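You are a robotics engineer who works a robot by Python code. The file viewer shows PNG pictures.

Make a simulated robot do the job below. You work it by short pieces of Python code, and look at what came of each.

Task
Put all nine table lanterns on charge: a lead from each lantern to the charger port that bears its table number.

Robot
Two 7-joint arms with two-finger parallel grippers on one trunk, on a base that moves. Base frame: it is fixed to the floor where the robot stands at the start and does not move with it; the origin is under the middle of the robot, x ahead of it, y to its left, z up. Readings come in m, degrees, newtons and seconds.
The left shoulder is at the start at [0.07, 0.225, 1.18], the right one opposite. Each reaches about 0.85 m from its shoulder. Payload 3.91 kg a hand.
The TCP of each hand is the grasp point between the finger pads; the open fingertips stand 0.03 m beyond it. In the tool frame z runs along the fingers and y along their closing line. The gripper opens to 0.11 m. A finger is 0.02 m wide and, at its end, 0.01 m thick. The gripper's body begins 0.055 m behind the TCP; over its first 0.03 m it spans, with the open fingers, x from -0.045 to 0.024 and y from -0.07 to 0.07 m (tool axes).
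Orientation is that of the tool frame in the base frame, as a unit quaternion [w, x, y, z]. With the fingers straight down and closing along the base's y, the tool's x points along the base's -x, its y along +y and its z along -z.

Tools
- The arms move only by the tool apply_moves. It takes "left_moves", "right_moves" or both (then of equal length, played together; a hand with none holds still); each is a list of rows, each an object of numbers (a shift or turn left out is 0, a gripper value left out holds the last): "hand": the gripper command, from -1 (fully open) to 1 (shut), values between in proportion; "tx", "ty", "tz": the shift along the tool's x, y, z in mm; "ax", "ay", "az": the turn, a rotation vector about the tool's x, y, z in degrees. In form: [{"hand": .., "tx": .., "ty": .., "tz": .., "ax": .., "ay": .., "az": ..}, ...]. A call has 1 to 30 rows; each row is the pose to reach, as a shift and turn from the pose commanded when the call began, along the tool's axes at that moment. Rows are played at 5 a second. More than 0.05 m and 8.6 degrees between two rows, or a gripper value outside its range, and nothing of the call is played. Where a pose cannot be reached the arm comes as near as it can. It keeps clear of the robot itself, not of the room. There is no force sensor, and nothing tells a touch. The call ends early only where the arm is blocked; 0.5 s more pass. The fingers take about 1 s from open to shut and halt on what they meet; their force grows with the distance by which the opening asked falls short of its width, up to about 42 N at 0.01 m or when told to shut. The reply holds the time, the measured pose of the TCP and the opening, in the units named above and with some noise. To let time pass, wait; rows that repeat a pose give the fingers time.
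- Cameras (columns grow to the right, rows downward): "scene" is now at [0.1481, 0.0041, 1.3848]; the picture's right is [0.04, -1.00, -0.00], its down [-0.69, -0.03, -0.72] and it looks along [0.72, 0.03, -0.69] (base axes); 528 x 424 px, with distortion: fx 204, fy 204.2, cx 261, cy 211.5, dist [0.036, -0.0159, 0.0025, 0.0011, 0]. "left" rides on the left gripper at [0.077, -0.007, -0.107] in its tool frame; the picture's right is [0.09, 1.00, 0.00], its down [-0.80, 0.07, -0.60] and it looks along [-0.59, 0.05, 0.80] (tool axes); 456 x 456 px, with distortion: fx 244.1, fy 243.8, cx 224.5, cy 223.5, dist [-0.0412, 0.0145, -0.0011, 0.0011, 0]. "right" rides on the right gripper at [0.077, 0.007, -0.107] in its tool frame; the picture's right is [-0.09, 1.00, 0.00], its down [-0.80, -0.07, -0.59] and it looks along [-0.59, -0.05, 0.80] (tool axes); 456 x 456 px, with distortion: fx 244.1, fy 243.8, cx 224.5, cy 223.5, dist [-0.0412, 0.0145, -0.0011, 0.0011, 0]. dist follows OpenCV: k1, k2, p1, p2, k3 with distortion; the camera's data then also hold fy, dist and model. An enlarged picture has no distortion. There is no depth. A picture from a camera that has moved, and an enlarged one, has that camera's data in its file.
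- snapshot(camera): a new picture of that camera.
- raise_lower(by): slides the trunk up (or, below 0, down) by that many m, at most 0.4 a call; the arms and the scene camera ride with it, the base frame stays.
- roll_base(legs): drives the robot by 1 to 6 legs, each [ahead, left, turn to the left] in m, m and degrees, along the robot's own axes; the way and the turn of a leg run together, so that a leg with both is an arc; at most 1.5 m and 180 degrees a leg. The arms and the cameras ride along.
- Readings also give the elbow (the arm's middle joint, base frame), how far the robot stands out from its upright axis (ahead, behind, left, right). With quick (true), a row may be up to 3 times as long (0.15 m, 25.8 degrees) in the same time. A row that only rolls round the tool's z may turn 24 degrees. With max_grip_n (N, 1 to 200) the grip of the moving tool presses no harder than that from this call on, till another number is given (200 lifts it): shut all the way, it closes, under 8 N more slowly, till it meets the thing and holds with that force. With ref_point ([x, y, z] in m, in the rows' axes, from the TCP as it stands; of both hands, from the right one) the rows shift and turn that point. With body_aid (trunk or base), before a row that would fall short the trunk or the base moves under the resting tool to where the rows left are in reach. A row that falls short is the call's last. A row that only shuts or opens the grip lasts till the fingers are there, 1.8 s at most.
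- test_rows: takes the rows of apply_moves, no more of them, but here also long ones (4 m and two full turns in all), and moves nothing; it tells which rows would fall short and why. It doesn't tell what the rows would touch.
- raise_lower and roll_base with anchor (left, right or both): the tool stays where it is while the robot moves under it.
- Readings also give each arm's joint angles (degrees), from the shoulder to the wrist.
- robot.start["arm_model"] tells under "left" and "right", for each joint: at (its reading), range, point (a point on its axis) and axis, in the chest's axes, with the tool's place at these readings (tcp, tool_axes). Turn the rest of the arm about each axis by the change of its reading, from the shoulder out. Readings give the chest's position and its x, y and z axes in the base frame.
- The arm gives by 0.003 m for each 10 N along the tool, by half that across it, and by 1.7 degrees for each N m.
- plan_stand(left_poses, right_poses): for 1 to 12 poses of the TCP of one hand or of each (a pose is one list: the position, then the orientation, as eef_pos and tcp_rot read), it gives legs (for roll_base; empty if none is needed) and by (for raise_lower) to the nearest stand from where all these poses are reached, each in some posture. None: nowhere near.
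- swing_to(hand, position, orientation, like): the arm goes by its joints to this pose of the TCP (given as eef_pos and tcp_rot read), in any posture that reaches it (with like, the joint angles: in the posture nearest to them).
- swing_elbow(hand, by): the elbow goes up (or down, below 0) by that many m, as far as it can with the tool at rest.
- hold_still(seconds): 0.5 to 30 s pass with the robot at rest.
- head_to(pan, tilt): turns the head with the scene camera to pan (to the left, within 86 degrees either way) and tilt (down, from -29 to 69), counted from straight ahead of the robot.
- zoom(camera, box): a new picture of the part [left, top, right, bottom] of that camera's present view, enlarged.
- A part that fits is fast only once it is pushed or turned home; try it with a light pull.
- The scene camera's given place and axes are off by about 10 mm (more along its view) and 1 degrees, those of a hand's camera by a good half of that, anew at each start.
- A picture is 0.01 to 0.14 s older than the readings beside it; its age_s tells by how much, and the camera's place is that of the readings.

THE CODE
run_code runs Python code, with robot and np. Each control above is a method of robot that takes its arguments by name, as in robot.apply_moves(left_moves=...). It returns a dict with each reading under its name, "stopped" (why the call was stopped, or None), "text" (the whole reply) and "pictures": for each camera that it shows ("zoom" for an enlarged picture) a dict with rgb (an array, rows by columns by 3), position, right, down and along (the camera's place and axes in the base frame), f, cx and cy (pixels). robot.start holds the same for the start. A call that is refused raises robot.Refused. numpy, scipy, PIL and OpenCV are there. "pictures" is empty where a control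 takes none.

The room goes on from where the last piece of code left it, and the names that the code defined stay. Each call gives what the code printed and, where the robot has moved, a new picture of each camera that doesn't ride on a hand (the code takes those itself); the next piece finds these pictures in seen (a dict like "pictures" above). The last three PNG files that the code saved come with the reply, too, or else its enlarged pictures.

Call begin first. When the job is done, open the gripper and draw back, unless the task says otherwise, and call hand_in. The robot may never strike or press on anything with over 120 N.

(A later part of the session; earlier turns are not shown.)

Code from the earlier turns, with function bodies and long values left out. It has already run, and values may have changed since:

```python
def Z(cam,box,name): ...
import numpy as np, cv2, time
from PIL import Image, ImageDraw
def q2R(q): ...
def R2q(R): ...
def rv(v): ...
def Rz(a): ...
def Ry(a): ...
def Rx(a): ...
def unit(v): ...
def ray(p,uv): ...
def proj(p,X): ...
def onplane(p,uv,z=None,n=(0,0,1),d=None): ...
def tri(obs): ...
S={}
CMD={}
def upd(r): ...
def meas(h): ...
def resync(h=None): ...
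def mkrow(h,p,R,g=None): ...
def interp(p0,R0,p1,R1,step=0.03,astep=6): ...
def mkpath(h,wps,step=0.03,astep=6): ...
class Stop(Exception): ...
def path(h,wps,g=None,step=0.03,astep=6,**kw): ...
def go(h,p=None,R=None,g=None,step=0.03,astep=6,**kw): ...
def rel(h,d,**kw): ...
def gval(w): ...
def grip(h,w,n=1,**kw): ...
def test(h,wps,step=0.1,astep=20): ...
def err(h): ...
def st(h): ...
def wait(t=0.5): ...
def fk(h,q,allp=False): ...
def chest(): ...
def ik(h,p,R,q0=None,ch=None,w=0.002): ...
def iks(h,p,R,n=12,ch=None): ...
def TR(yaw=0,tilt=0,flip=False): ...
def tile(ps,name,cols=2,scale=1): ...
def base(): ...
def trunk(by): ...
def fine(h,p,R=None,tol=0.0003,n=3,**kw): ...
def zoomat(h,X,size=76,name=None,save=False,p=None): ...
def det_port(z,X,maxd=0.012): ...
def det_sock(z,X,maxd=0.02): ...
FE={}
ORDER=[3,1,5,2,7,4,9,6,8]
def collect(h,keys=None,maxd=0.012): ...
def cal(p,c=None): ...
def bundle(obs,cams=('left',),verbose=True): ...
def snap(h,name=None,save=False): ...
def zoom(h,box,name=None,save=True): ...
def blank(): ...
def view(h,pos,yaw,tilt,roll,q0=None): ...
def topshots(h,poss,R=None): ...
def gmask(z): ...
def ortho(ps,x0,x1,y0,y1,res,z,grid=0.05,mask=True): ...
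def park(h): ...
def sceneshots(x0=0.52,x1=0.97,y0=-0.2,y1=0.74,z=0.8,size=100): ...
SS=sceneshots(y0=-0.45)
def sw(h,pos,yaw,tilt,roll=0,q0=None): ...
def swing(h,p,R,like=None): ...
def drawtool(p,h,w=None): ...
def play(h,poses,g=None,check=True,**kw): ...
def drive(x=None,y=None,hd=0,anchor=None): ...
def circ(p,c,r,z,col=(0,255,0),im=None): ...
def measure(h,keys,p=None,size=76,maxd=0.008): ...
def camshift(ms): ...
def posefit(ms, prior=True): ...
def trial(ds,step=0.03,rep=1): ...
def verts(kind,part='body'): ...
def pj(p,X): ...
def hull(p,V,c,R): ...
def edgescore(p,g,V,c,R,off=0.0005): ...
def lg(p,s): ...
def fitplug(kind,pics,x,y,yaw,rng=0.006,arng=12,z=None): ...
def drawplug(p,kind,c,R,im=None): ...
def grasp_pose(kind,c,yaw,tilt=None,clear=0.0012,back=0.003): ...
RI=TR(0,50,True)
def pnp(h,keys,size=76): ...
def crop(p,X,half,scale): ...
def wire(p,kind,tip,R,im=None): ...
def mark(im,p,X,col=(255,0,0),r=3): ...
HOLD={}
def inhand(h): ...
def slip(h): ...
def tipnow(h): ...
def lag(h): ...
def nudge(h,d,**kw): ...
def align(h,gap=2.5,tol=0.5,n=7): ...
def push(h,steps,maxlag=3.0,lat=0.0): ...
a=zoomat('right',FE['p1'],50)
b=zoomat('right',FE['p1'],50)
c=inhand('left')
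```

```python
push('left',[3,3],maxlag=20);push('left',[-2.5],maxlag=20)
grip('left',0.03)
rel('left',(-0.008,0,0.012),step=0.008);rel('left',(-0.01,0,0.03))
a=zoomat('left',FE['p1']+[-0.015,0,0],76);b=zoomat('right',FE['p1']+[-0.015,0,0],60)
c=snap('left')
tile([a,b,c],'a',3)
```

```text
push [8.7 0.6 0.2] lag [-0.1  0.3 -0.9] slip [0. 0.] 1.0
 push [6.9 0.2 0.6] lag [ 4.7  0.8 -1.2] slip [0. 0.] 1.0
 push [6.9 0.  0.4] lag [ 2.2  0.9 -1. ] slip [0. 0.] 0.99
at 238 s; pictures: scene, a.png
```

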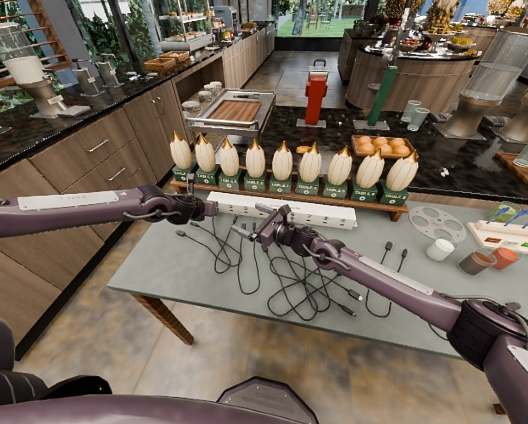

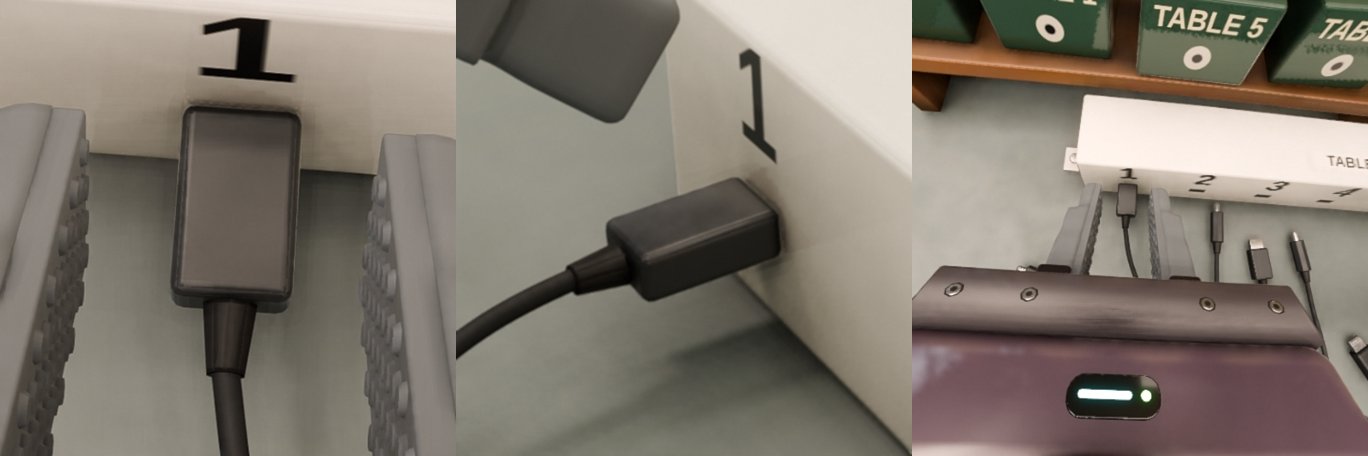

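```python
lib13='''
def up(h,z=1.01):
    p,R=CMD[h]
    if p[2]<z-0.005:
        fw=R[:,2].copy();fw[2]=0;fw=unit(fw)
        t=np.array([p[0],p[1],z]);t[0]=min(t[0],0.80)
        go(h,t)
PARKED={}
def ispark(h):
    b=base();s=1 if h=='left' else -1
    return np.linalg.norm(meas(h)[0]-np.array([b[0]+0.38,b[1]+s*0.52,1.1]))<0.02
def stow(h):
    if not ispark(h): up(h);park(h)
def overview(y0=-0.2,y1=0.74,x0=0.5,x1=0.95,res=0.0008,name='o'):
    global SS
    stow('left');stow('right')
    SS=sceneshots(x0,x1,y0,y1)
    Image.fromarray(ortho(SS,x0,x1,y0,y1,res,0.805)).save(name+'.png')
'''
open('lib13.py','w').write(lib13); exec(lib13)
overview(y0=0.2,y1=0.74,x1=0.92)
```

```text
at 248 s; pictures: scene, o.png
```

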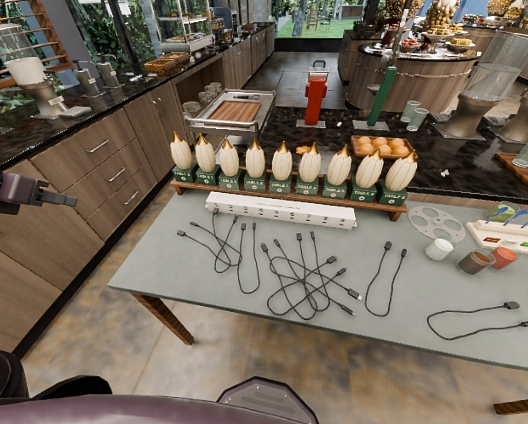

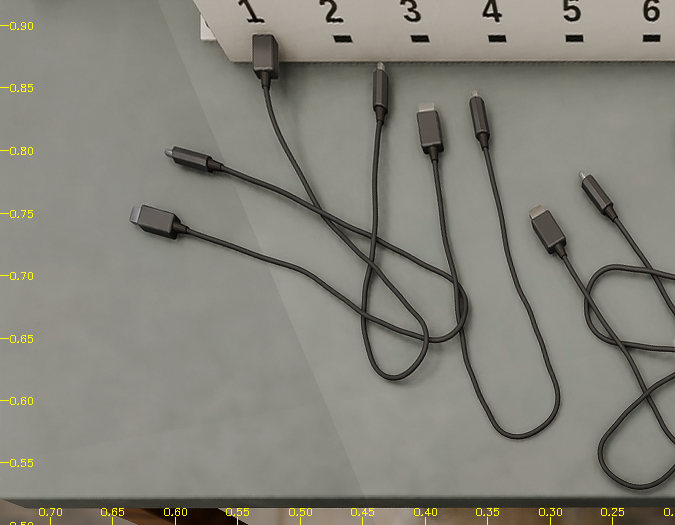

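```python
LS=[]
sw('left',(0.76,0.63,1.0),0,65)
for y in (0.63,0.43,0.23):
    go('left',(0.76,y,1.0));p=snap('left')
    for n in ORDER:
        X=FE['s%d'%n]
        if abs(X[1]-y)<0.07: LS.append((n,zoomat('left',X,110,p=p)))
go('left',(0.74,0.45,1.02));park('left')
sw('right',(0.76,0.05,1.0),0,65)
for y in (0.05,-0.09):
    go('right',(0.76,y,1.0));p=snap('right')
    for n in (9,6,8):
        X=FE['s%d'%n]
        if abs(X[1]-y)<0.075 and n not in dict(LS): LS.append((n,zoomat('right',X,110,p=p)))
park('right')
def faceyaw(z,X,zs=0.866):
    o=ortho([z],X[0]-0.02,X[0]+0.02,X[1]-0.045,X[1]+0.045,0.0002,zs,grid=0,mask=False).astype(float)
    g=cv2.GaussianBlur(o[...,0]-o[...,1],(0,0),2);d=np.gradient(g,axis=0)[20:180,80:370];r=d.argmax(0)+20
    c=np.arange(80,370);pf=np.polyfit(c,r,1)
    for i in range(3):
        m=np.abs(np.polyval(pf,c)-r)<max(1.5,np.percentile(np.abs(np.polyval(pf,c)-r),70));pf=np.polyfit(c[m],r[m],1)
    return -np.degrees(np.arctan(pf[0])),X[0]+0.02-np.polyval(pf,225)*0.0002,o.astype(np.uint8)
YAW={};ims=[]
for n,z in LS:
    a,x,o=faceyaw(z,FE['s%d'%n]);YAW[n]=a;ims.append(o);print(n,round(a,1),round(x,4),FE['s%d'%n][0])
tile(ims,'a',3,0.7)
```

```text
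3 -1.1 0.9431 0.95270776749472
1 0.2 0.9436 0.9512717509631748
5 0.0 0.942 0.9396266428180157
2 0.2 0.9423 0.948137360411321
7 0.1 0.9404 0.9480476689426731
4 0.1 0.9407 0.9538750236344633
9 0.1 0.9444 0.9541917832481028
6 -0.1 0.9438 0.9543502276561415
8 0.7 0.9405 0.9546152496409963
at 268 s; pictures: scene, a.png
```

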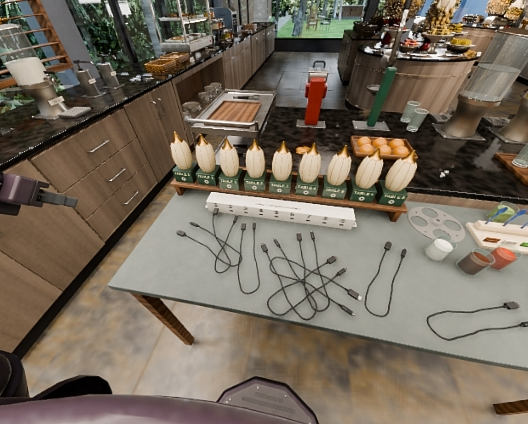

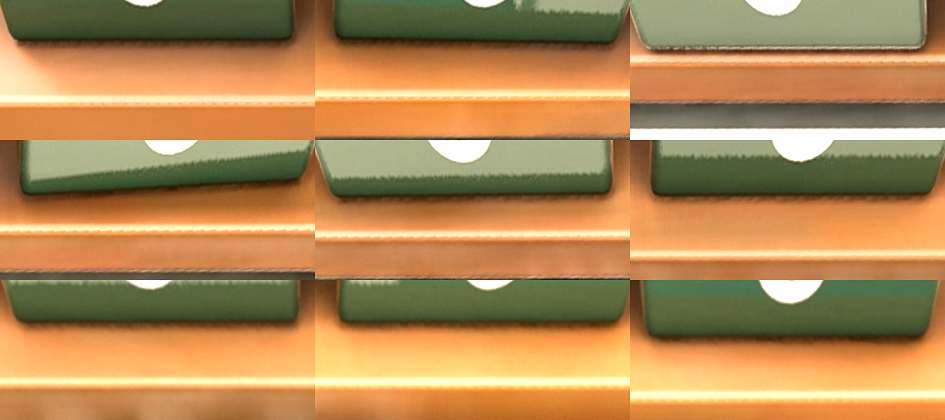

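```python
YAW={3:0,1:-1.2,5:0.6,2:3.4,7:0,4:0,9:0,6:0,8:0}
def chk(h,bx,by,poses,q0=None):
    ch=(np.array([bx+0.003,by,S['chest position'][2]]),np.eye(3));q=q0 or [95,45,-110,100,-50,-40,-30]
    for p,R in poses:
        q,e,mg=ik(h,p,R,q,ch);print('  ',h,(bx,by),np.round(p,2),q.round(),'e%.3f mg%.0f'%(e,mg),'elbow',(fk(h,q,True)[2][3]+ch[0]).round(2))
pg,Rg=grasp_pose('r',(0.79,0.588,0.807),73)
for b in ((0.25,0.15),(0.25,0.3),(0.3,0.25)):
    chk('left',*b,[(pg+[0,0,0.17],Rg),(pg,Rg),((0.915,0.68,0.914),RI)])
print(S['stands out'])
blank()
```

```text
left (0.25, 0.15) [0.78 0.57 1.  ] [ 126.   31. -147.   97.  -83.  -13.   38.] e0.000 mg0 elbow [0.54 0.52 1.33]
   left (0.25, 0.15) [0.78 0.57 0.83] [  93.   34. -131.   80.  -80.  -34.   38.] e0.000 mg4 elbow [0.58 0.53 1.19]
   left (0.25, 0.15) [0.92 0.68 0.91] [ 68.  69. -80.  68. -28.   0. -94.] e0.000 mg56 elbow [0.44 0.65 1.15]
   left (0.25, 0.3) [0.78 0.57 1.  ] [ 126.    3. -147.   95.  -81.    9.   55.] e0.000 mg0 elbow [0.57 0.53 1.36]
   left (0.25, 0.3) [0.78 0.57 0.83] [  97.    4. -144.   78.  -81.   -9.   59.] e0.000 mg3 elbow [0.62 0.53 1.21]
   left (0.25, 0.3) [0.92 0.68 0.91] [ 59.  65. -69.  87. -31. -22. -87.] e0.000 mg53 elbow [0.45 0.79 1.12]
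   left (0.3, 0.25) [0.78 0.57 1.  ] [ 131.   15. -147.  110.  -83.    1.   59.] e0.000 mg0 elbow [0.6  0.54 1.37]
   left (0.3, 0.25) [0.78 0.57 0.83] [ 101.   12. -147.   94.  -80.  -15.   65.] e0.000 mg0 elbow [0.66 0.53 1.23]
   left (0.3, 0.25) [0.92 0.68 0.91] [ 59.  77. -73.  94. -26. -17. -86.] e0.000 mg50 elbow [0.44 0.76 1.15]
[0.408, 0.265, 0.571, 0.595]
at 268 s; pictures: blank.png
```

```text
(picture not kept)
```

```python
lib14='''
def chk(h,b,poses,q0=None,show=True):
    ch=(np.array([b[0],b[1],S['chest position'][2]])+Rz(b[2])@[0.003,0,0],Rz(b[2]));q=q0 or [95,45,-110,100,-50,-40,-30];m=99
    for p,R in poses:
        q,e,mg=ik(h,p,R,q,ch);mg=min(mg,q[3]-35) if e<0.002 else -e*1000;m=min(m,mg)
        if show: print('  ',h,b,np.round(p,2),q.round(),'mg%.0f'%mg,'elbow',(ch[1]@fk(h,q,True)[2][3]+ch[0]).round(2))
    return m
def parkpose(h):
    b=base();s=1 if h=='left' else -1
    return np.array([b[0],b[1],1.13])+Rz(b[2])@[0.36,s*0.5,0],TR(b[2],35,True)
def park(h):
    p,R=parkpose(h);q,e,mg=ik(h,p,R,[43,123,-38,115,-56,20,-73]);swing(h,p,R,q)
def ispark(h): return np.linalg.norm(meas(h)[0]-parkpose(h)[0])<0.05
'''
open('lib14.py','w').write(lib14); exec(lib14)
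for b in ((0.25,0.3,25),(0.25,0.25,20)):
    chk('left',b,[(pg+[0,0,0.17],Rg),(pg,Rg),((0.915,0.68,0.914),RI)])
    chk('right',b,[((0.80,0.5,0.96),TR(55,82,True))],[50,30,-80,85,0,8,-120])
blank()
```

```text
left (0.25, 0.3, 25) [0.78 0.57 1.  ] [ 115.  -23. -134.   62.  -84.    5.   34.] mg-6 elbow [0.5  0.52 1.29]
   left (0.25, 0.3, 25) [0.78 0.57 0.83] [  78.  -23. -120.   33.  -84.  -33.   22.] mg-3 elbow [0.51 0.52 1.13]
   left (0.25, 0.3, 25) [0.92 0.68 0.91] [ 76.  21. -86.  57. -31. -14. -92.] mg22 elbow [0.43 0.73 1.12]
   right (0.25, 0.3, 25) [0.8  0.5  0.96] [  50.   49.  -84.  110.   22.  -25. -121.] mg34 elbow [ 0.65 -0.    1.06]
   left (0.25, 0.25, 20) [0.78 0.57 1.  ] [ 117.  -12. -138.   72.  -81.    4.   37.] mg3 elbow [0.51 0.51 1.31]
   left (0.25, 0.25, 20) [0.78 0.57 0.83] [  84.   -8. -123.   49.  -84.  -29.   30.] mg0 elbow [0.53 0.53 1.15]
   left (0.25, 0.25, 20) [0.92 0.68 0.91] [ 77.  32. -87.  59. -30.  -9. -92.] mg24 elbow [0.43 0.71 1.13]
   right (0.25, 0.25, 20) [0.8  0.5  0.96] [  58.   34.  -89.   99.   20.  -27. -118.] mg45 elbow [ 0.65 -0.    1.05]
at 268 s; pictures: blank.png
```

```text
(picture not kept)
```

```python
for b in ((0.22,0.6,0),(0.22,0.72,0)):
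    chk('right',b,[(pg+[0,0,0.17],Rg),(pg,Rg),((0.915,0.68,0.914),RI)],[80,70,-100,100,-20,0,-110])
    chk('left',b,[((0.80,0.86,0.95),TR(-55,82,True))],[50,60,-80,95,0,8,-120])
blank()
```

```text
right (0.22, 0.6, 0) [0.78 0.57 1.  ] [  85.   45.  -86.   96.  -43.   14. -107.] mg41 elbow [0.51 0.18 1.17]
   right (0.22, 0.6, 0) [0.78 0.57 0.83] [  67.   39.  -91.   83.  -30.   12. -123.] mg48 elbow [0.51 0.2  1.09]
   right (0.22, 0.6, 0) [0.92 0.68 0.91] [ 66.  -0. -73.  58. -32. -59. -79.] mg23 elbow [0.57 0.4  1.08]
   left (0.22, 0.6, 0) [0.8  0.86 0.95] [  47.   72.  -73.   91.    4.   37. -112.] mg53 elbow [0.37 1.1  1.12]
   right (0.22, 0.72, 0) [0.78 0.57 1.  ] [  87.   59.  -89.   95.  -46.   26. -117.] mg38 elbow [0.46 0.25 1.18]
   right (0.22, 0.72, 0) [0.78 0.57 0.83] [  68.   52.  -93.   83.  -32.   24. -129.] mg43 elbow [0.47 0.27 1.12]
   right (0.22, 0.72, 0) [0.92 0.68 0.91] [ 64.  20. -71.  75. -36. -55. -78.] mg40 elbow [0.55 0.41 1.07]
   left (0.22, 0.72, 0) [0.8  0.86 0.95] [  49.   63.  -75.   99.    3.   20. -115.] mg45 elbow [0.41 1.2  1.09]
at 268 s; pictures: blank.png
```

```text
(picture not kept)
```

```python
lib15='''
W0={'f':0.030,'r':0.025}
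def hover(h,kind,x,y,yaw,q0=None,rng=0.006,arng=12,hz=0.05):
    p,R=grasp_pose(kind,(x,y,0),yaw,clear=0.0)
    if CMD[h][0][2]>=0.995:
        hi=p-Rz(yaw)[:,0]*0.02;hi[2]=1.0;hi[0]=min(hi[0],0.80)
        q,e,mg=ik(h,hi,R,q0 or [95,50,-100,100,-50,-25,-50])
        if e>0.002: raise Stop('no ik')
        swing(h,hi,R,q)
    go(h,p+[0,0,hz],R,g=gval(0.07))
    a=zoomat(h,(x,y,0.806),76);c,yw,sc=fitplug(kind,[a],x,y,yaw,rng,arng)
    print('fit',c,round(yw,1),round(sc,2),'q',S[h+'_joint angles'])
    HOLD[h]=dict(kind=kind,c=c,yaw=yw,ims=[drawplug(a,kind,c,Rz(yw))])
    return c,yw
def descend(h,w=None,clear=0.0002,back=0.003):
    H=HOLD[h];kind=H['kind'];c,yw=H['c'],H['yaw']
    p,R=grasp_pose(kind,c,yw,clear=clear,back=back)
    grip(h,w or W0[kind]);go(h,p+[0,0,0.016],R,step=0.02)
    a=zoomat(h,c,76);c2,yw2,sc=fitplug(kind,[a],c[0],c[1],yw,0.002,0)
    if np.linalg.norm(c2-c)<0.004 and abs(yw2-yw)<6: c=(c+c2)/2;yw=(yw+yw2)/2
    p,R=grasp_pose(kind,c,yw,clear=clear,back=back);go(h,p,R,step=0.006)
    e=err(h)[0]
    if e[2]>0.8: rel(h,(0,0,-0.001))
    H.update(c=c,yaw=yw);H['ims'].append(inhand(h)['rgb']);print('down',S[h+'_eef_pos'],err(h)[0])
def close(h,lift=0.025):
    H=HOLD[h];w=grip(h,0);H['zg']=meas(h)[0][2]
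    rel(h,(0,0,lift),step=0.008);H['ims'].append(inhand(h)['rgb']);print('held',w,S[h+'_opening'],'zg',H['zg'])
def inhand(h):
    return zoom(h,[174,156,250,232] if h=='left' else [174,156,250,232],save=False)
'''
open('lib15.py','w').write(lib15); exec(lib15)
stow('left');stow('right');print(drive(0.22,0.68))
upd(robot.head_to(pan=-15,tilt=45))
hover('right','r',0.792,0.586,75,[85,50,-86,96,-43,14,-107])
descend('right');close('right',0.02)
tile(HOLD['right']['ims'],'a',3)
```

```text
[0.2169 0.692  0.1   ]
fit [0.7926 0.5843 0.8073] 74.4 0.42 q [74.7, 52.0, -92.4, 87.8, -35.3, 22.7, -124.9]
down [0.7878, 0.5661, 0.8291] [1.  0.8 0.2]
held 0.0099 0.0098 zg 0.8293
at 282 s; pictures: scene, a.png
```

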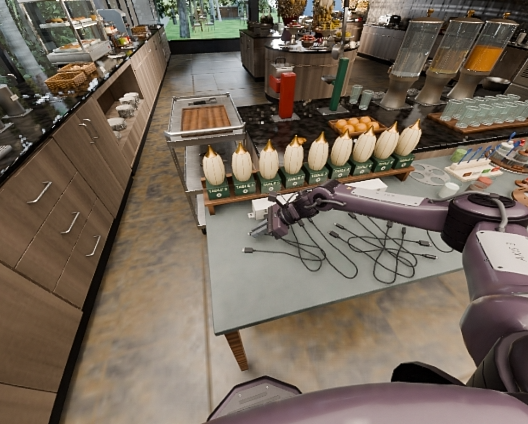

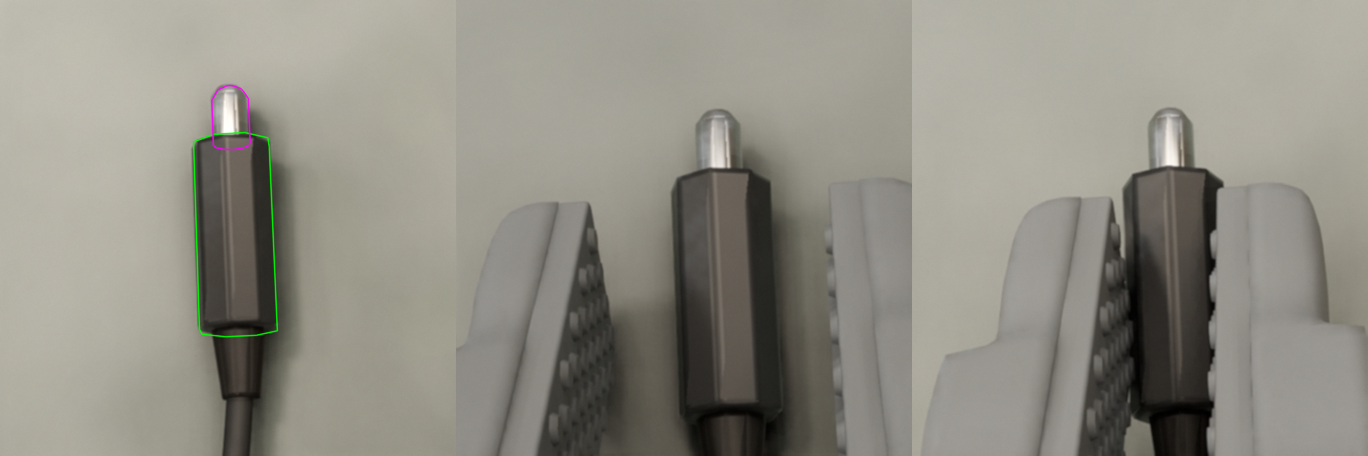

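```python
def sview(y0=0.25,y1=0.8,x0=0.5,x1=0.97,res=0.001):
    return ortho(sceneshots(x0,x1,y0,y1),x0,x1,y0,y1,res,0.805)
go('right',(0.80,0.60,0.90),TR(40,50,True),step=0.012,astep=4)
a=sview()
TIP0={'r':RI.T@np.array([0.042,0,-0.021]),'f':RI.T@np.array([0.0414,0,-0.0217])}
go('right',FE['s3']-RI@TIP0['r']+[-0.03,0,0],RI,step=0.012,astep=4);st('right')
b=sview()
tile([a,b],'a')
```

```text
right pos [0.8812, 0.68, 0.9104] open 0.0098 q [67.4, 18.8, -76.9, 80.1, -43.6, -58.4, -64.2] elbow [0.5581, 0.3852, 1.0829] err [ 0.5  0.9 -0.6] [-0.2   0.2   0.16] t 287.0
at 287 s; pictures: scene, a.png
```

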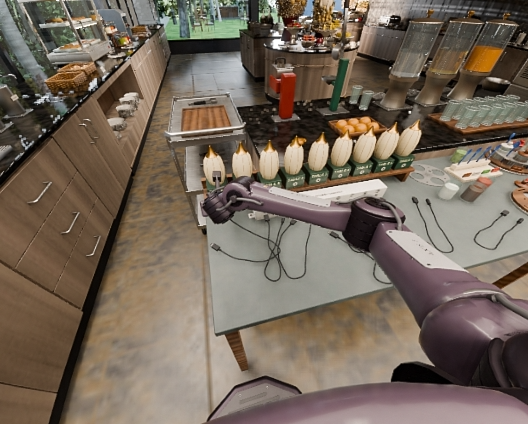

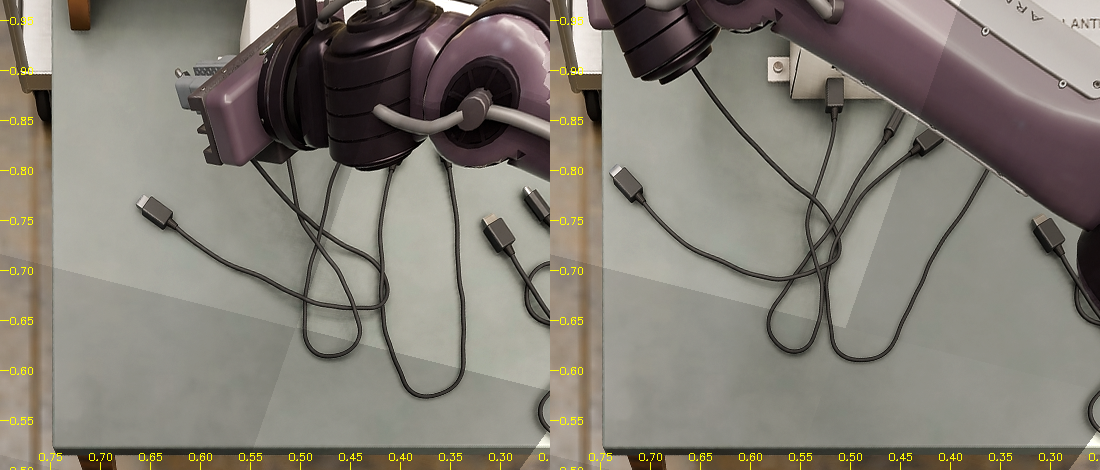

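```python
go('right',FE['s3']-RI@TIP0['r']+[-0.012,0,0],RI,step=0.008)
sw('left',(0.76,0.92,1.02),-60,82,q0=[47,65,-75,95,3,25,-115])
go('left',(0.835,0.83,0.955),TR(-60,84,True));st('left')
lib16='''
def stereo(h,o,keys,okeys,tgt,tip0=None):
    H=HOLD[h];H.update(keys=keys,tgt=tgt);kind=H['kind']
    H['Rt']=Rz(YAW[int(tgt[1])]) if tgt[0]=='s' else np.eye(3)
    A=pnp(h,keys);B=pnp(o,okeys)
    for Q in(A,B): print(Q['keys'],Q['res'],(Q['x'][:3]*1000).round(1),np.degrees(Q['x'][3:]).round(2))
    H['tip']=TIP0[kind] if tip0 is None else tip0
    tip=A['P']+A['R']@H['tip'];print('tip',(tip-FE[tgt])*1000)
    za=A['fix'](zoomat(h,tip,76));zb=B['fix'](zoomat(o,tip,76))
    H['ca']=crop(za,tip-[0.005,0,0],114,2);H['cb']=crop(zb,tip-[0.005,0,0],91.2,2.5);H['A']=A
    Rp=A['R']@RI.T
    tile([wire(H['ca'],kind,tip,Rp),wire(H['cb'],kind,tip,Rp),snap(o)],'a',3)
'''
open('lib16.py','w').write(lib16); exec(lib16)
stereo('right','left',['s3','s1','s5'],['s3','s1','s5'],'s3')
```

```text
left pos [0.8371, 0.8291, 0.955] open 0.0296 q [48.4, 55.4, -66.4, 87.5, -7.8, 30.1, -119.6] elbow [0.4284, 1.148, 1.0729] err [ 2.1 -0.9  0. ] [ 0.33  0.28 -0.28] t 293.6
['s3', 's1'] [0.06 0.06] [ 0.1  0.2 -0.1] [-0.03  0.    0.05]
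['s3', 's1'] [0.2 0.2] [-1.  -2.   0.3] [-0.16  0.01  0.13]
tip [-11.379    0.9139  -0.7982]
at 294 s; pictures: scene, a.png
```

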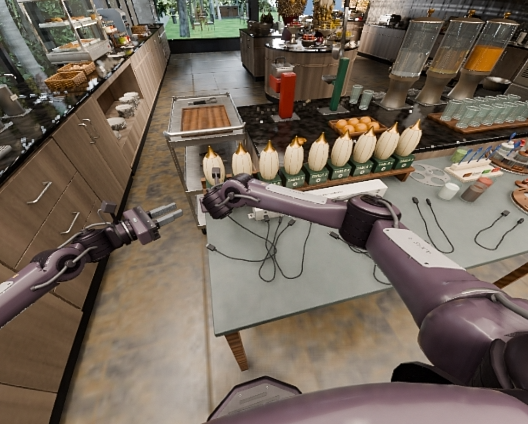

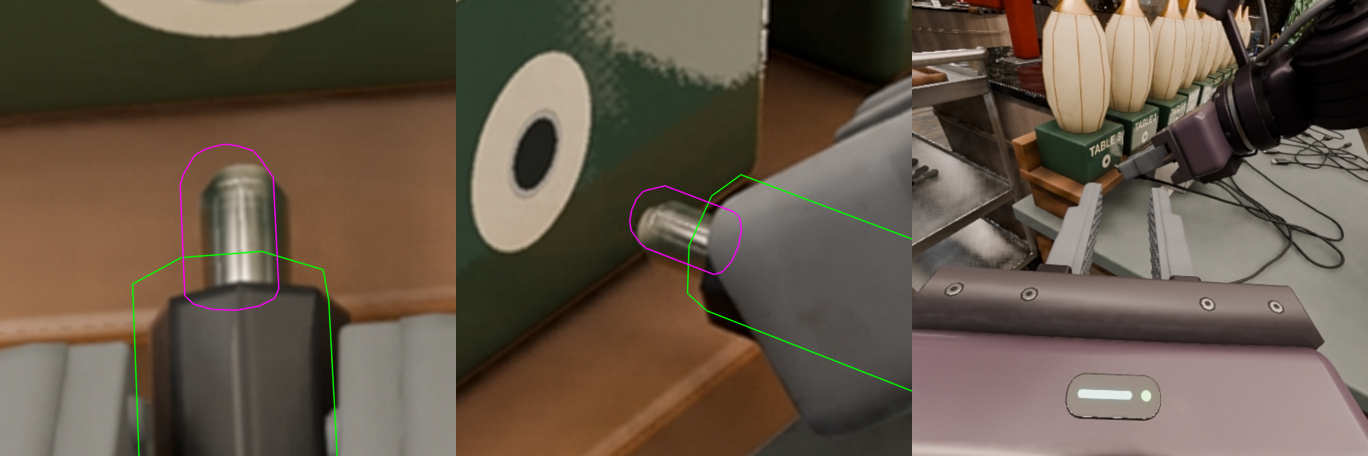

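```python
lib17='''
def settip(h,da,db):
    H=HOLD[h];A=H['A'];tip=A['P']+A['R']@H['tip']
    X,r=tri([(H['ca'],proj(H['ca'],tip)+da),(H['cb'],proj(H['cb'],tip)+db)])
    H['tip']=A['R'].T@(X-A['P']);print('res',r,'tip in hand',RI@H['tip']*1000,'rel',(X-FE[H['tgt']])*1000,'zg',H.get('zg'))
def setref(h):
    H=HOLD[h];H['ref']=inhand(h);P,R=meas(h)
    u=proj(H['ref'],P+R@(H['tip']-RI.T@np.array([0.0365,0,-0.003])));H['tmpl']=tuple(np.clip(u,50,405).astype(int))
'''
open('lib17.py','w').write(lib17); exec(lib17)
settip('right',(16,19),(6,7));setref('right')
align('right',gap=2.5)
HOLD['right']['keys']=['s1','s5']
try: print(tipnow('right')[1],HOLD['right']['Q']['keys'])
except Stop as e: print(e)
a=inhand('right');b=zoomat('left',FE['s3'],60);c=snap('right')
tile([a,b,c],'a',3)
```

```text
res [0.31, 0.31] tip in hand [ 41.5163  -0.7148 -22.011 ] rel [-11.863    0.1947  -1.8059] zg 0.8293
 align [-5.1 -2.5 -0.2] lag [2.  1.6 1. ]
 align [-3.1  0.7 -1.2] lag [1.9 0.1 2.1]
 align [-1.9 -0.4  1.9] lag [ 1.1  0.7 -0.1]
 align [-3.2  1.4 -0.1] lag [ 1.9 -0.8  0.5]
 align [-0.8  0.6 -1.4] lag [ 0.1 -1.   1.9]
 align [-2.9 -1.8  1.6] lag [ 1.   1.  -0.1]
 align [-2.8  0.7 -0.9] lag [ 1.1 -0.2  1.2]
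[-2.7814  0.6598 -0.8609] ['s1']
at 299 s; pictures: scene, a.png
```

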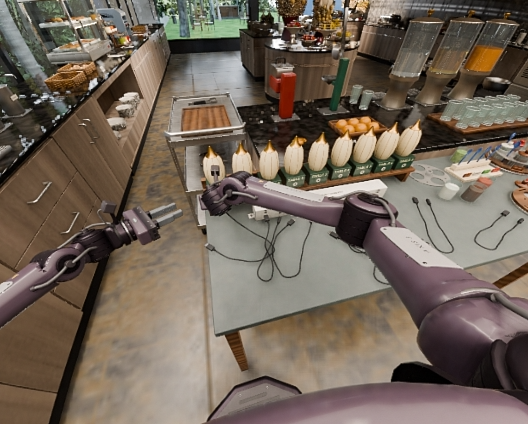

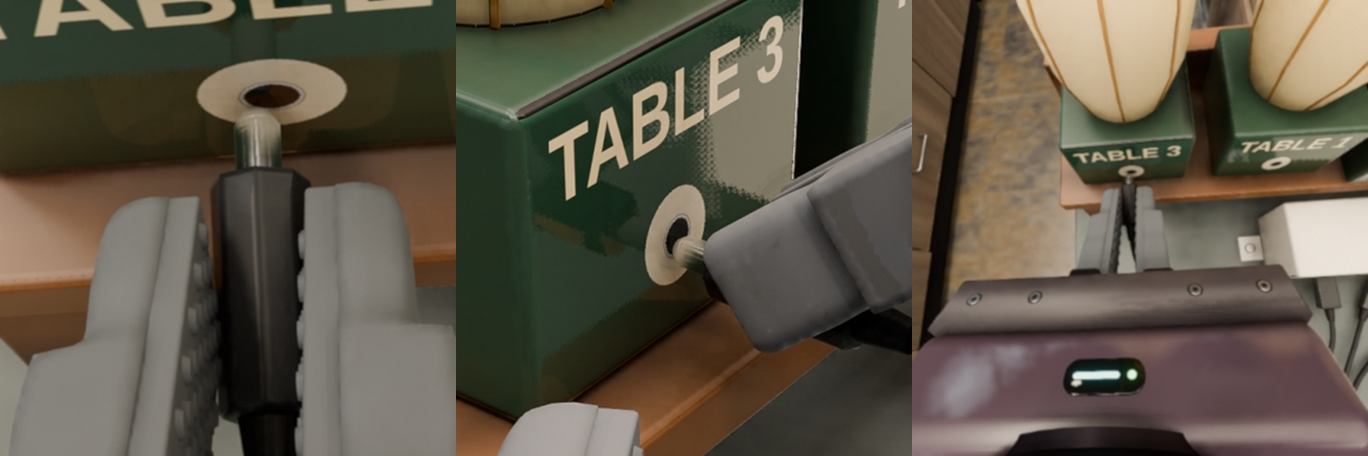

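```python
lib18='''
def cmdtip(h):
    H=HOLD[h];P,R=CMD[h];return H['Rt'].T@(P+R@H['tip']-FE[H['tgt']])*1000
def aim(h,e,**kw):
    H=HOLD[h];return nudge(h,np.array(e,float)+H['lag0']-cmdtip(h),**kw)
def align(h,gaps=(8,6.5,5,4,3)):
    H=HOLD[h];tipnow(h);lags=[lag(h)];es=[]
    for g in gaps:
        H['lag0']=np.mean(lags,0);aim(h,[-g,0,0],step=0.006);t,e=tipnow(h);lags.append(lag(h));es.append(e.round(1).tolist())
    H['lag0']=np.mean(lags,0);print(' align',es,'lag0',H['lag0'].round(1),H['Q']['keys'])
def push(h,xs,maxlag=3.0,yz=(0,0)):
    H=HOLD[h];out=[]
    for x in xs:
        aim(h,[x,yz[0],yz[1]]);t,e=tipnow(h);l=lag(h)-H['lag0'];s=slip(h)
        out.append('%.1f:(%.1f %.1f %.1f)%s'%(x,*e,'' if np.abs(s[0]).max()<0.25 and s[1]>0.9 else ' SLIP%s'%(s,)))
        if l[0]>maxlag: break
    print(' push',' '.join(out))
    return e,l
'''
open('lib18.py','w').write(lib18); exec(lib18)
push('right',[-1.5,0,1.5,3,4.5],maxlag=3)
a=inhand('right');b=zoomat('left',FE['s3'],60)
tile([a,b],'a',2)
```

```text
push -1.5:(-1.0 -2.0 1.6) 0.0:(1.4 -2.4 -0.2) 1.5:(1.8 -0.4 0.1) 3.0:(2.3 -0.1 0.3) 4.5:(2.3 0.1 0.3)
at 301 s; pictures: scene, a.png
```

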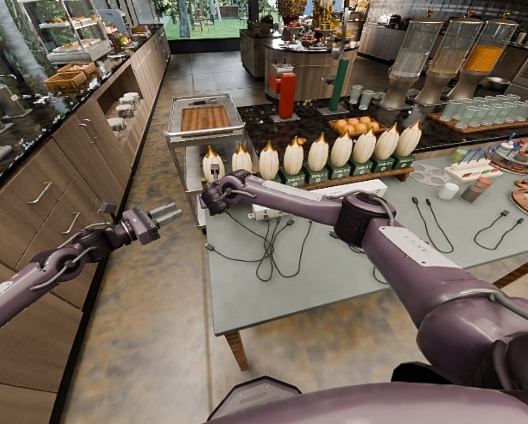

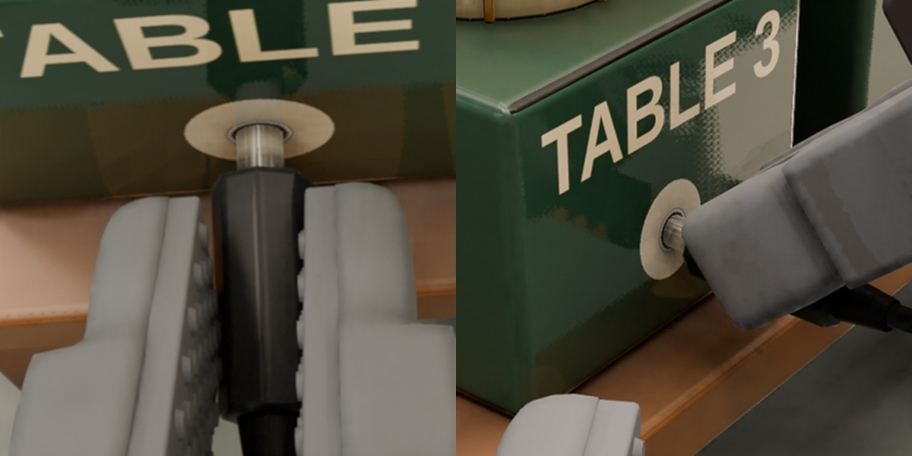

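```python
push('right',np.arange(6,19,1.5),maxlag=5.5)
a=inhand('right');b=zoomat('left',FE['s3'],60);c=snap('left')
tile([a,b,c],'a',3)
```

```text
push 6.0:(5.6 -0.2 1.5) 7.5:(4.1 -1.5 -0.3) 9.0:(4.5 -1.5 -0.3) 10.5:(8.0 0.5 0.1) 12.0:(8.4 1.0 0.5) 13.5:(8.4 0.9 0.5) 15.0:(8.5 1.1 0.5)
at 305 s; pictures: scene, a.png
```

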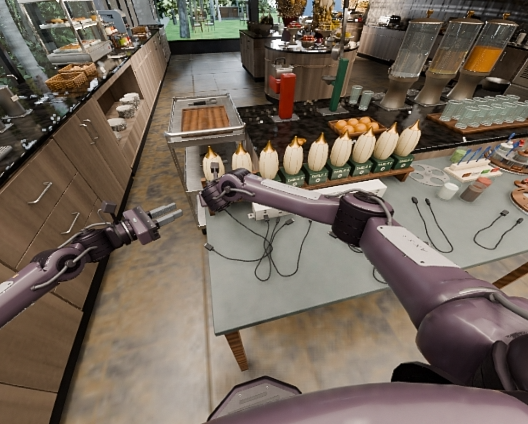

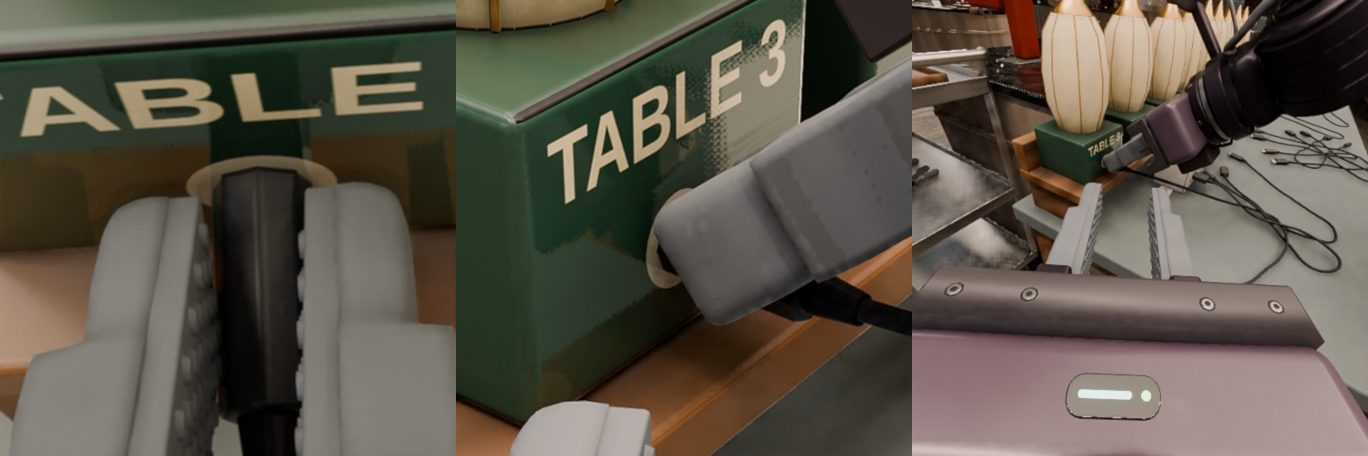

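```python
lib19='''
def finish(h,x,o=None,pull=3.0):
    H=HOLD[h];kind=H['kind'];X=FE[H['tgt']]
    a=inhand(h)
    push(h,[x+2,x-1,x-pull],99);b=inhand(h)
    push(h,[x,x+3.5,x+0.7],99)
    grip(h,W0[kind]);rel(h,(-0.008,0,0.012),step=0.008);rel(h,(-0.012,0,0.025))
    c=zoomat(h,X+[-0.012,0,0],76);ims=[a,b,c]
    if o: ims.append(zoomat(o,X+[-0.012,0,0],60))
    tile(ims,'a',len(ims),0.75)
'''
open('lib19.py','w').write(lib19); exec(lib19)
finish('right',8.5,'left')
```

```text
push 10.5:(8.8 1.0 0.5) 7.5:(6.8 -0.0 0.3) 5.5:(8.6 1.5 0.4)
 push 8.5:(7.7 0.6 0.5) 12.0:(8.3 1.0 0.4) 9.2:(8.4 1.2 0.5)
at 311 s; pictures: scene, a.png
```

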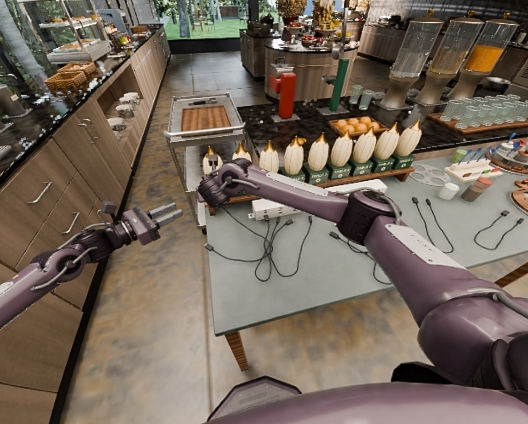

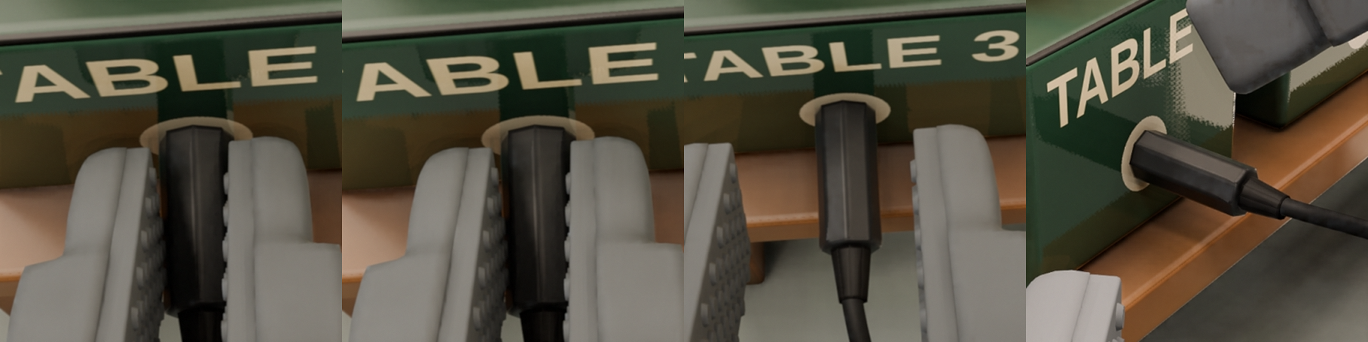

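```python
stow('left');stow('right');print(drive(0.2,0.4));upd(robot.head_to(pan=0,tilt=48))
overview(y0=0.15,y1=0.78,x1=0.99,res=0.0007)
```

```text
[0.198  0.3969 0.2   ]
at 326 s; pictures: scene, o.png
```

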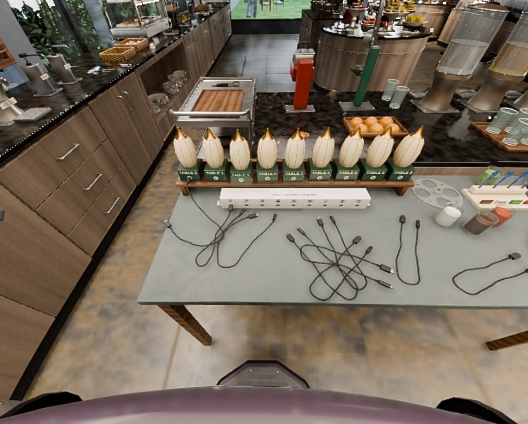

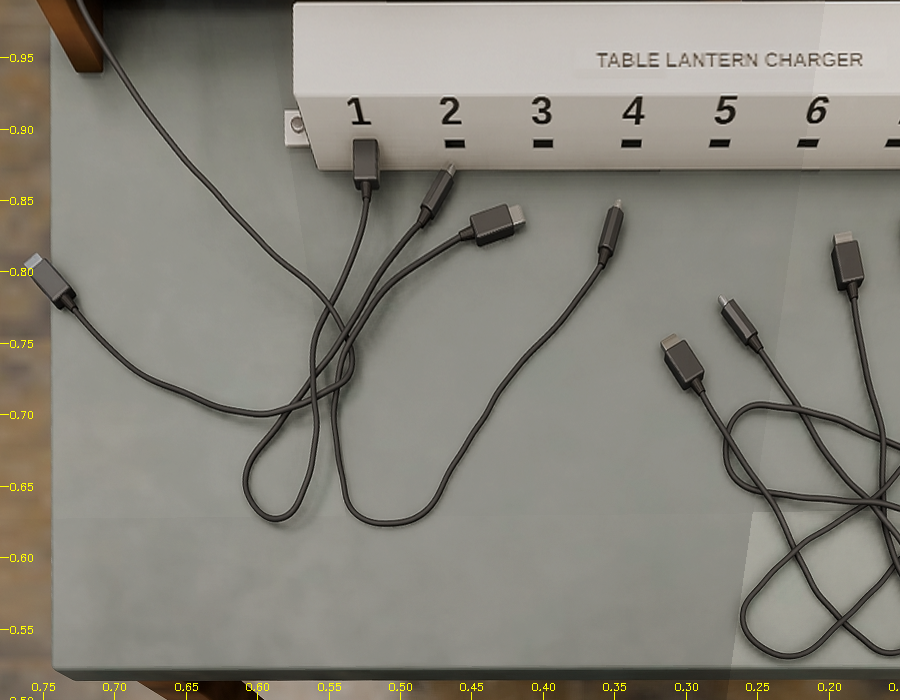

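```python
lib20='''
def footprint(im,x1,y1,res,p,R,w):
    # finger parts lower than 28 mm above the table: tip (green), thick part (red)
    for s in(-1,1):
        for (z0,z1,th,col) in((0.005,0.03,0.0105,(0,255,0)),(-0.04,0.005,0.019,(255,60,60))):
            V=np.array([p+R@[x,s*(w/2+y),z] for x in np.linspace(-.01,.01,9) for y in(0,th) for z in np.linspace(z0,z1,20)])
            for zl,t in((0.830,1),(0.812,2)):
                U=V[V[:,2]<zl]
                if len(U)>2:
                    H=cv2.convexHull(np.stack([(y1-U[:,1])/res,(x1-U[:,0])/res],1).astype(np.float32))
                    cv2.polylines(im,[np.round(H*16).astype(np.int32)],True,col,t,cv2.LINE_AA,4)
    return im
def closeup(h,c,opts,half=0.055,res=0.00025):
    z=zoomat(h,c,170);ims=[]
    for kind,yaw,tilt,back,w in opts:
        o=ortho([z],c[0]-half,c[0]+half,c[1]-half,c[1]+half,res,0.807,grid=0.02,mask=False)
        p,R=grasp_pose(kind,c,yaw,tilt,0.0002,back);ims.append(footprint(o,c[0]+half,c[1]+half,res,p,R,w))
    tile(ims,'a',len(ims))
'''
open('lib20.py','w').write(lib20); exec(lib20)
print(drive(0.2,0.27))
c,yw=hover('left','r',0.85,0.474,-22,[85,60,-100,95,-30,-20,-80],hz=0.07,arng=18)
closeup('left',c,[('r',yw,50,0.004,0.02),('r',yw+13,50,0.004,0.021),('r',yw+22,50,0.004,0.024)])
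```

```text
[ 0.2038  0.2681 -0.2   ]
fit [0.8529 0.4747 0.8073] -30.1 0.33 q [59.0, 59.1, -73.2, 98.6, -29.0, -20.9, -94.5]
at 333 s; pictures: scene, a.png
```

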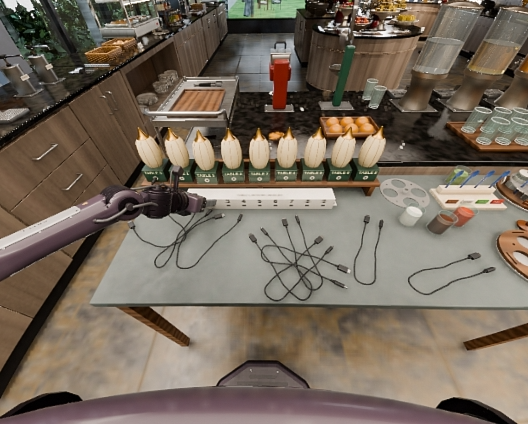

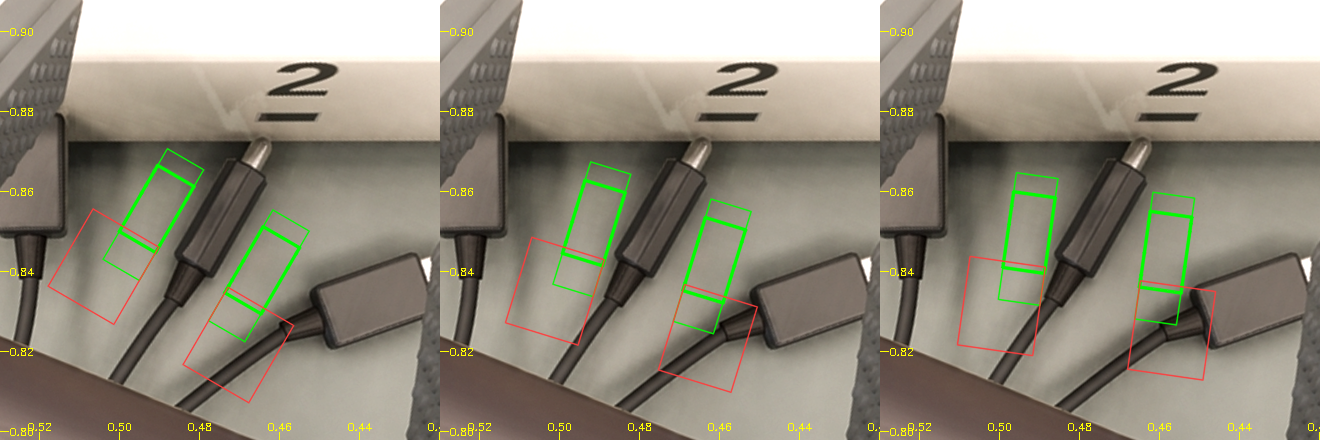

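```python
lib21='''
def descend(h,w=None,clear=0.0002,back=0.003,dyaw=0,tilt=None):
    H=HOLD[h];kind=H['kind'];c,yw=H['c'],H['yaw']
    p,R=grasp_pose(kind,c,yw+dyaw,tilt,clear=clear,back=back)
    grip(h,w or W0[kind]);go(h,p+[0,0,0.03],R,step=0.02);go(h,p+[0,0,0.016],R)
    a=zoomat(h,c,76);c2,yw2,sc=fitplug(kind,[a],c[0],c[1],yw,0.002,0)
    if np.linalg.norm(c2-c)<0.004 and abs(yw2-yw)<6: c=(c+c2)/2;yw=(yw+yw2)/2
    p,R=grasp_pose(kind,c,yw+dyaw,tilt,clear=clear,back=back);go(h,p,R,step=0.006)
    e=err(h)[0]
    if e[2]>0.8: rel(h,(0,0,-0.001))
    H.update(c=c,yaw=yw);H['ims'].append(inhand(h)['rgb']);print('down',S[h+'_eef_pos'],err(h)[0])
def close(h,lift=0.025,backoff=0.003):
    H=HOLD[h];w=grip(h,0);H['zg']=meas(h)[0][2]
    path(h,[(CMD[h][0]+[-backoff,0,0.004],None),(CMD[h][0]+[-backoff*2,0,lift],None)],step=0.008);H['ims'].append(inhand(h)['rgb']);print('held',w,S[h+'_opening'],'zg',H['zg'])
'''
open('lib21.py','w').write(lib21); exec(lib21)
descend('left',0.021,back=0.004,dyaw=11);close('left',0.03)
tile(HOLD['left']['ims'],'a',3,0.75)
```

```text
down [0.833, 0.4802, 0.8294] [-0.6 -0.7  0.5]
held 0.0105 0.0105 zg 0.8298
at 339 s; pictures: scene, a.png
```

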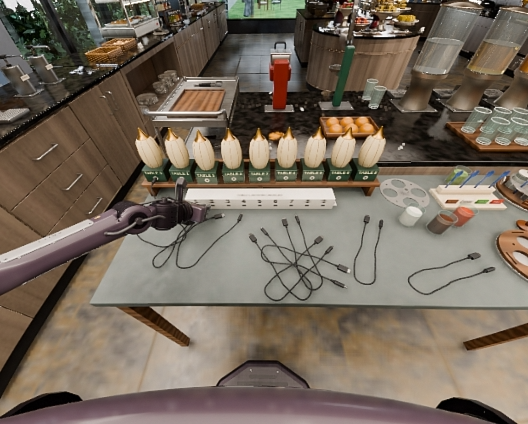

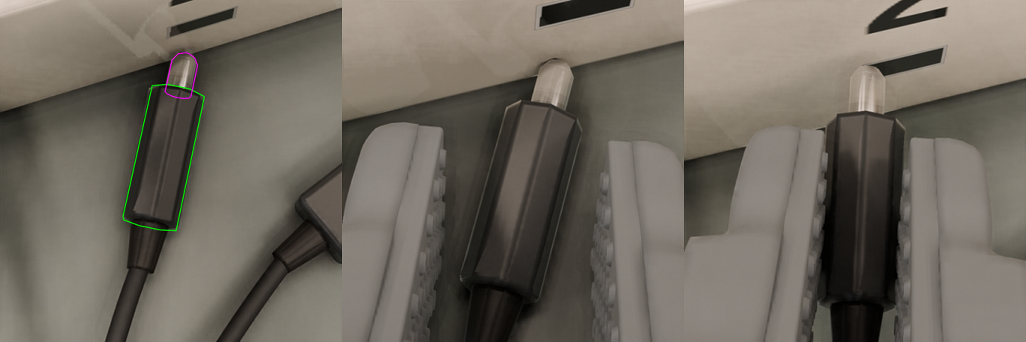

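```python
lib22='''
def prepose(h,tgt,gap):
    Rt=Rz(YAW[int(tgt[1])]) if tgt[0]=='s' else np.eye(3);R=Rt@RI
    return FE[tgt]-R@HOLD[h].get('tip',TIP0[HOLD[h]['kind']])-Rt[:,0]*gap,R
def watchpose(o,tgt,yaw=62):
    s=1 if o=='right' else -1;X=FE[tgt]
    if tgt[0]=='s': return np.array([0.835,X[1]-s*0.155,0.955]),TR(s*yaw,84,True)
    return np.array([0.785,X[1]-s*0.165,0.91]),TR(s*yaw,82,True)
def watch(o,tgt,yaw=62):
    p,R=watchpose(o,tgt,yaw);s=1 if o=='right' else -1
    hi=np.array([min(p[0],0.77),p[1]-s*0.05,1.01])
    if CMD[o][0][2]>=0.995 and np.linalg.norm(CMD[o][0]-hi)>0.12:
        q,e,mg=ik(o,hi,R,[52,50,-76,100,0,10,-118]);swing(o,hi,R,q)
    go(o,p,R,g=gval(0.09))
'''
open('lib22.py','w').write(lib22); exec(lib22)
p,R=prepose('left','s1',0.012)
path('left',[((0.815,0.49,0.90),TR(-10,50,True)),((0.84,0.56,0.915),R),(p-[0.015,0,0],R),(p,R)],step=0.015,astep=4);st('left')
watch('right','s1');st('right')
stereo('left','right',['s1','s5','s2'],['s1','s5','s2'],'s1')
```

```text
left pos [0.8967, 0.58, 0.9113] open 0.0105 q [62.1, 55.6, -70.1, 84.7, -32.5, -28.2, -86.4] elbow [0.4413, 0.7319, 1.1101] err [-0.6 -0.   0.1] [ 0.22  0.05 -0.09] t 342.0
right pos [0.8355, 0.4234, 0.9543] open 0.0898 q [60.6, 17.2, -83.3, 72.2, 1.3, 7.8, -117.3] elbow [0.5264, -0.0283, 1.0515] err [ 0.5 -0.5 -0.7] [-0.11 -0.1   0.25] t 348.1
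['s1', 's5'] [0.06 0.06] [-0.9  0.3  0.2] [ 0.03 -0.   -0.05]
['s1', 's2'] [0.03 0.03] [-0.  -0.5 -0.1] [ 0.04 -0.   -0.05]
tip [-12.9614   2.7437  -0.2087]
at 348 s; pictures: scene, a.png
```

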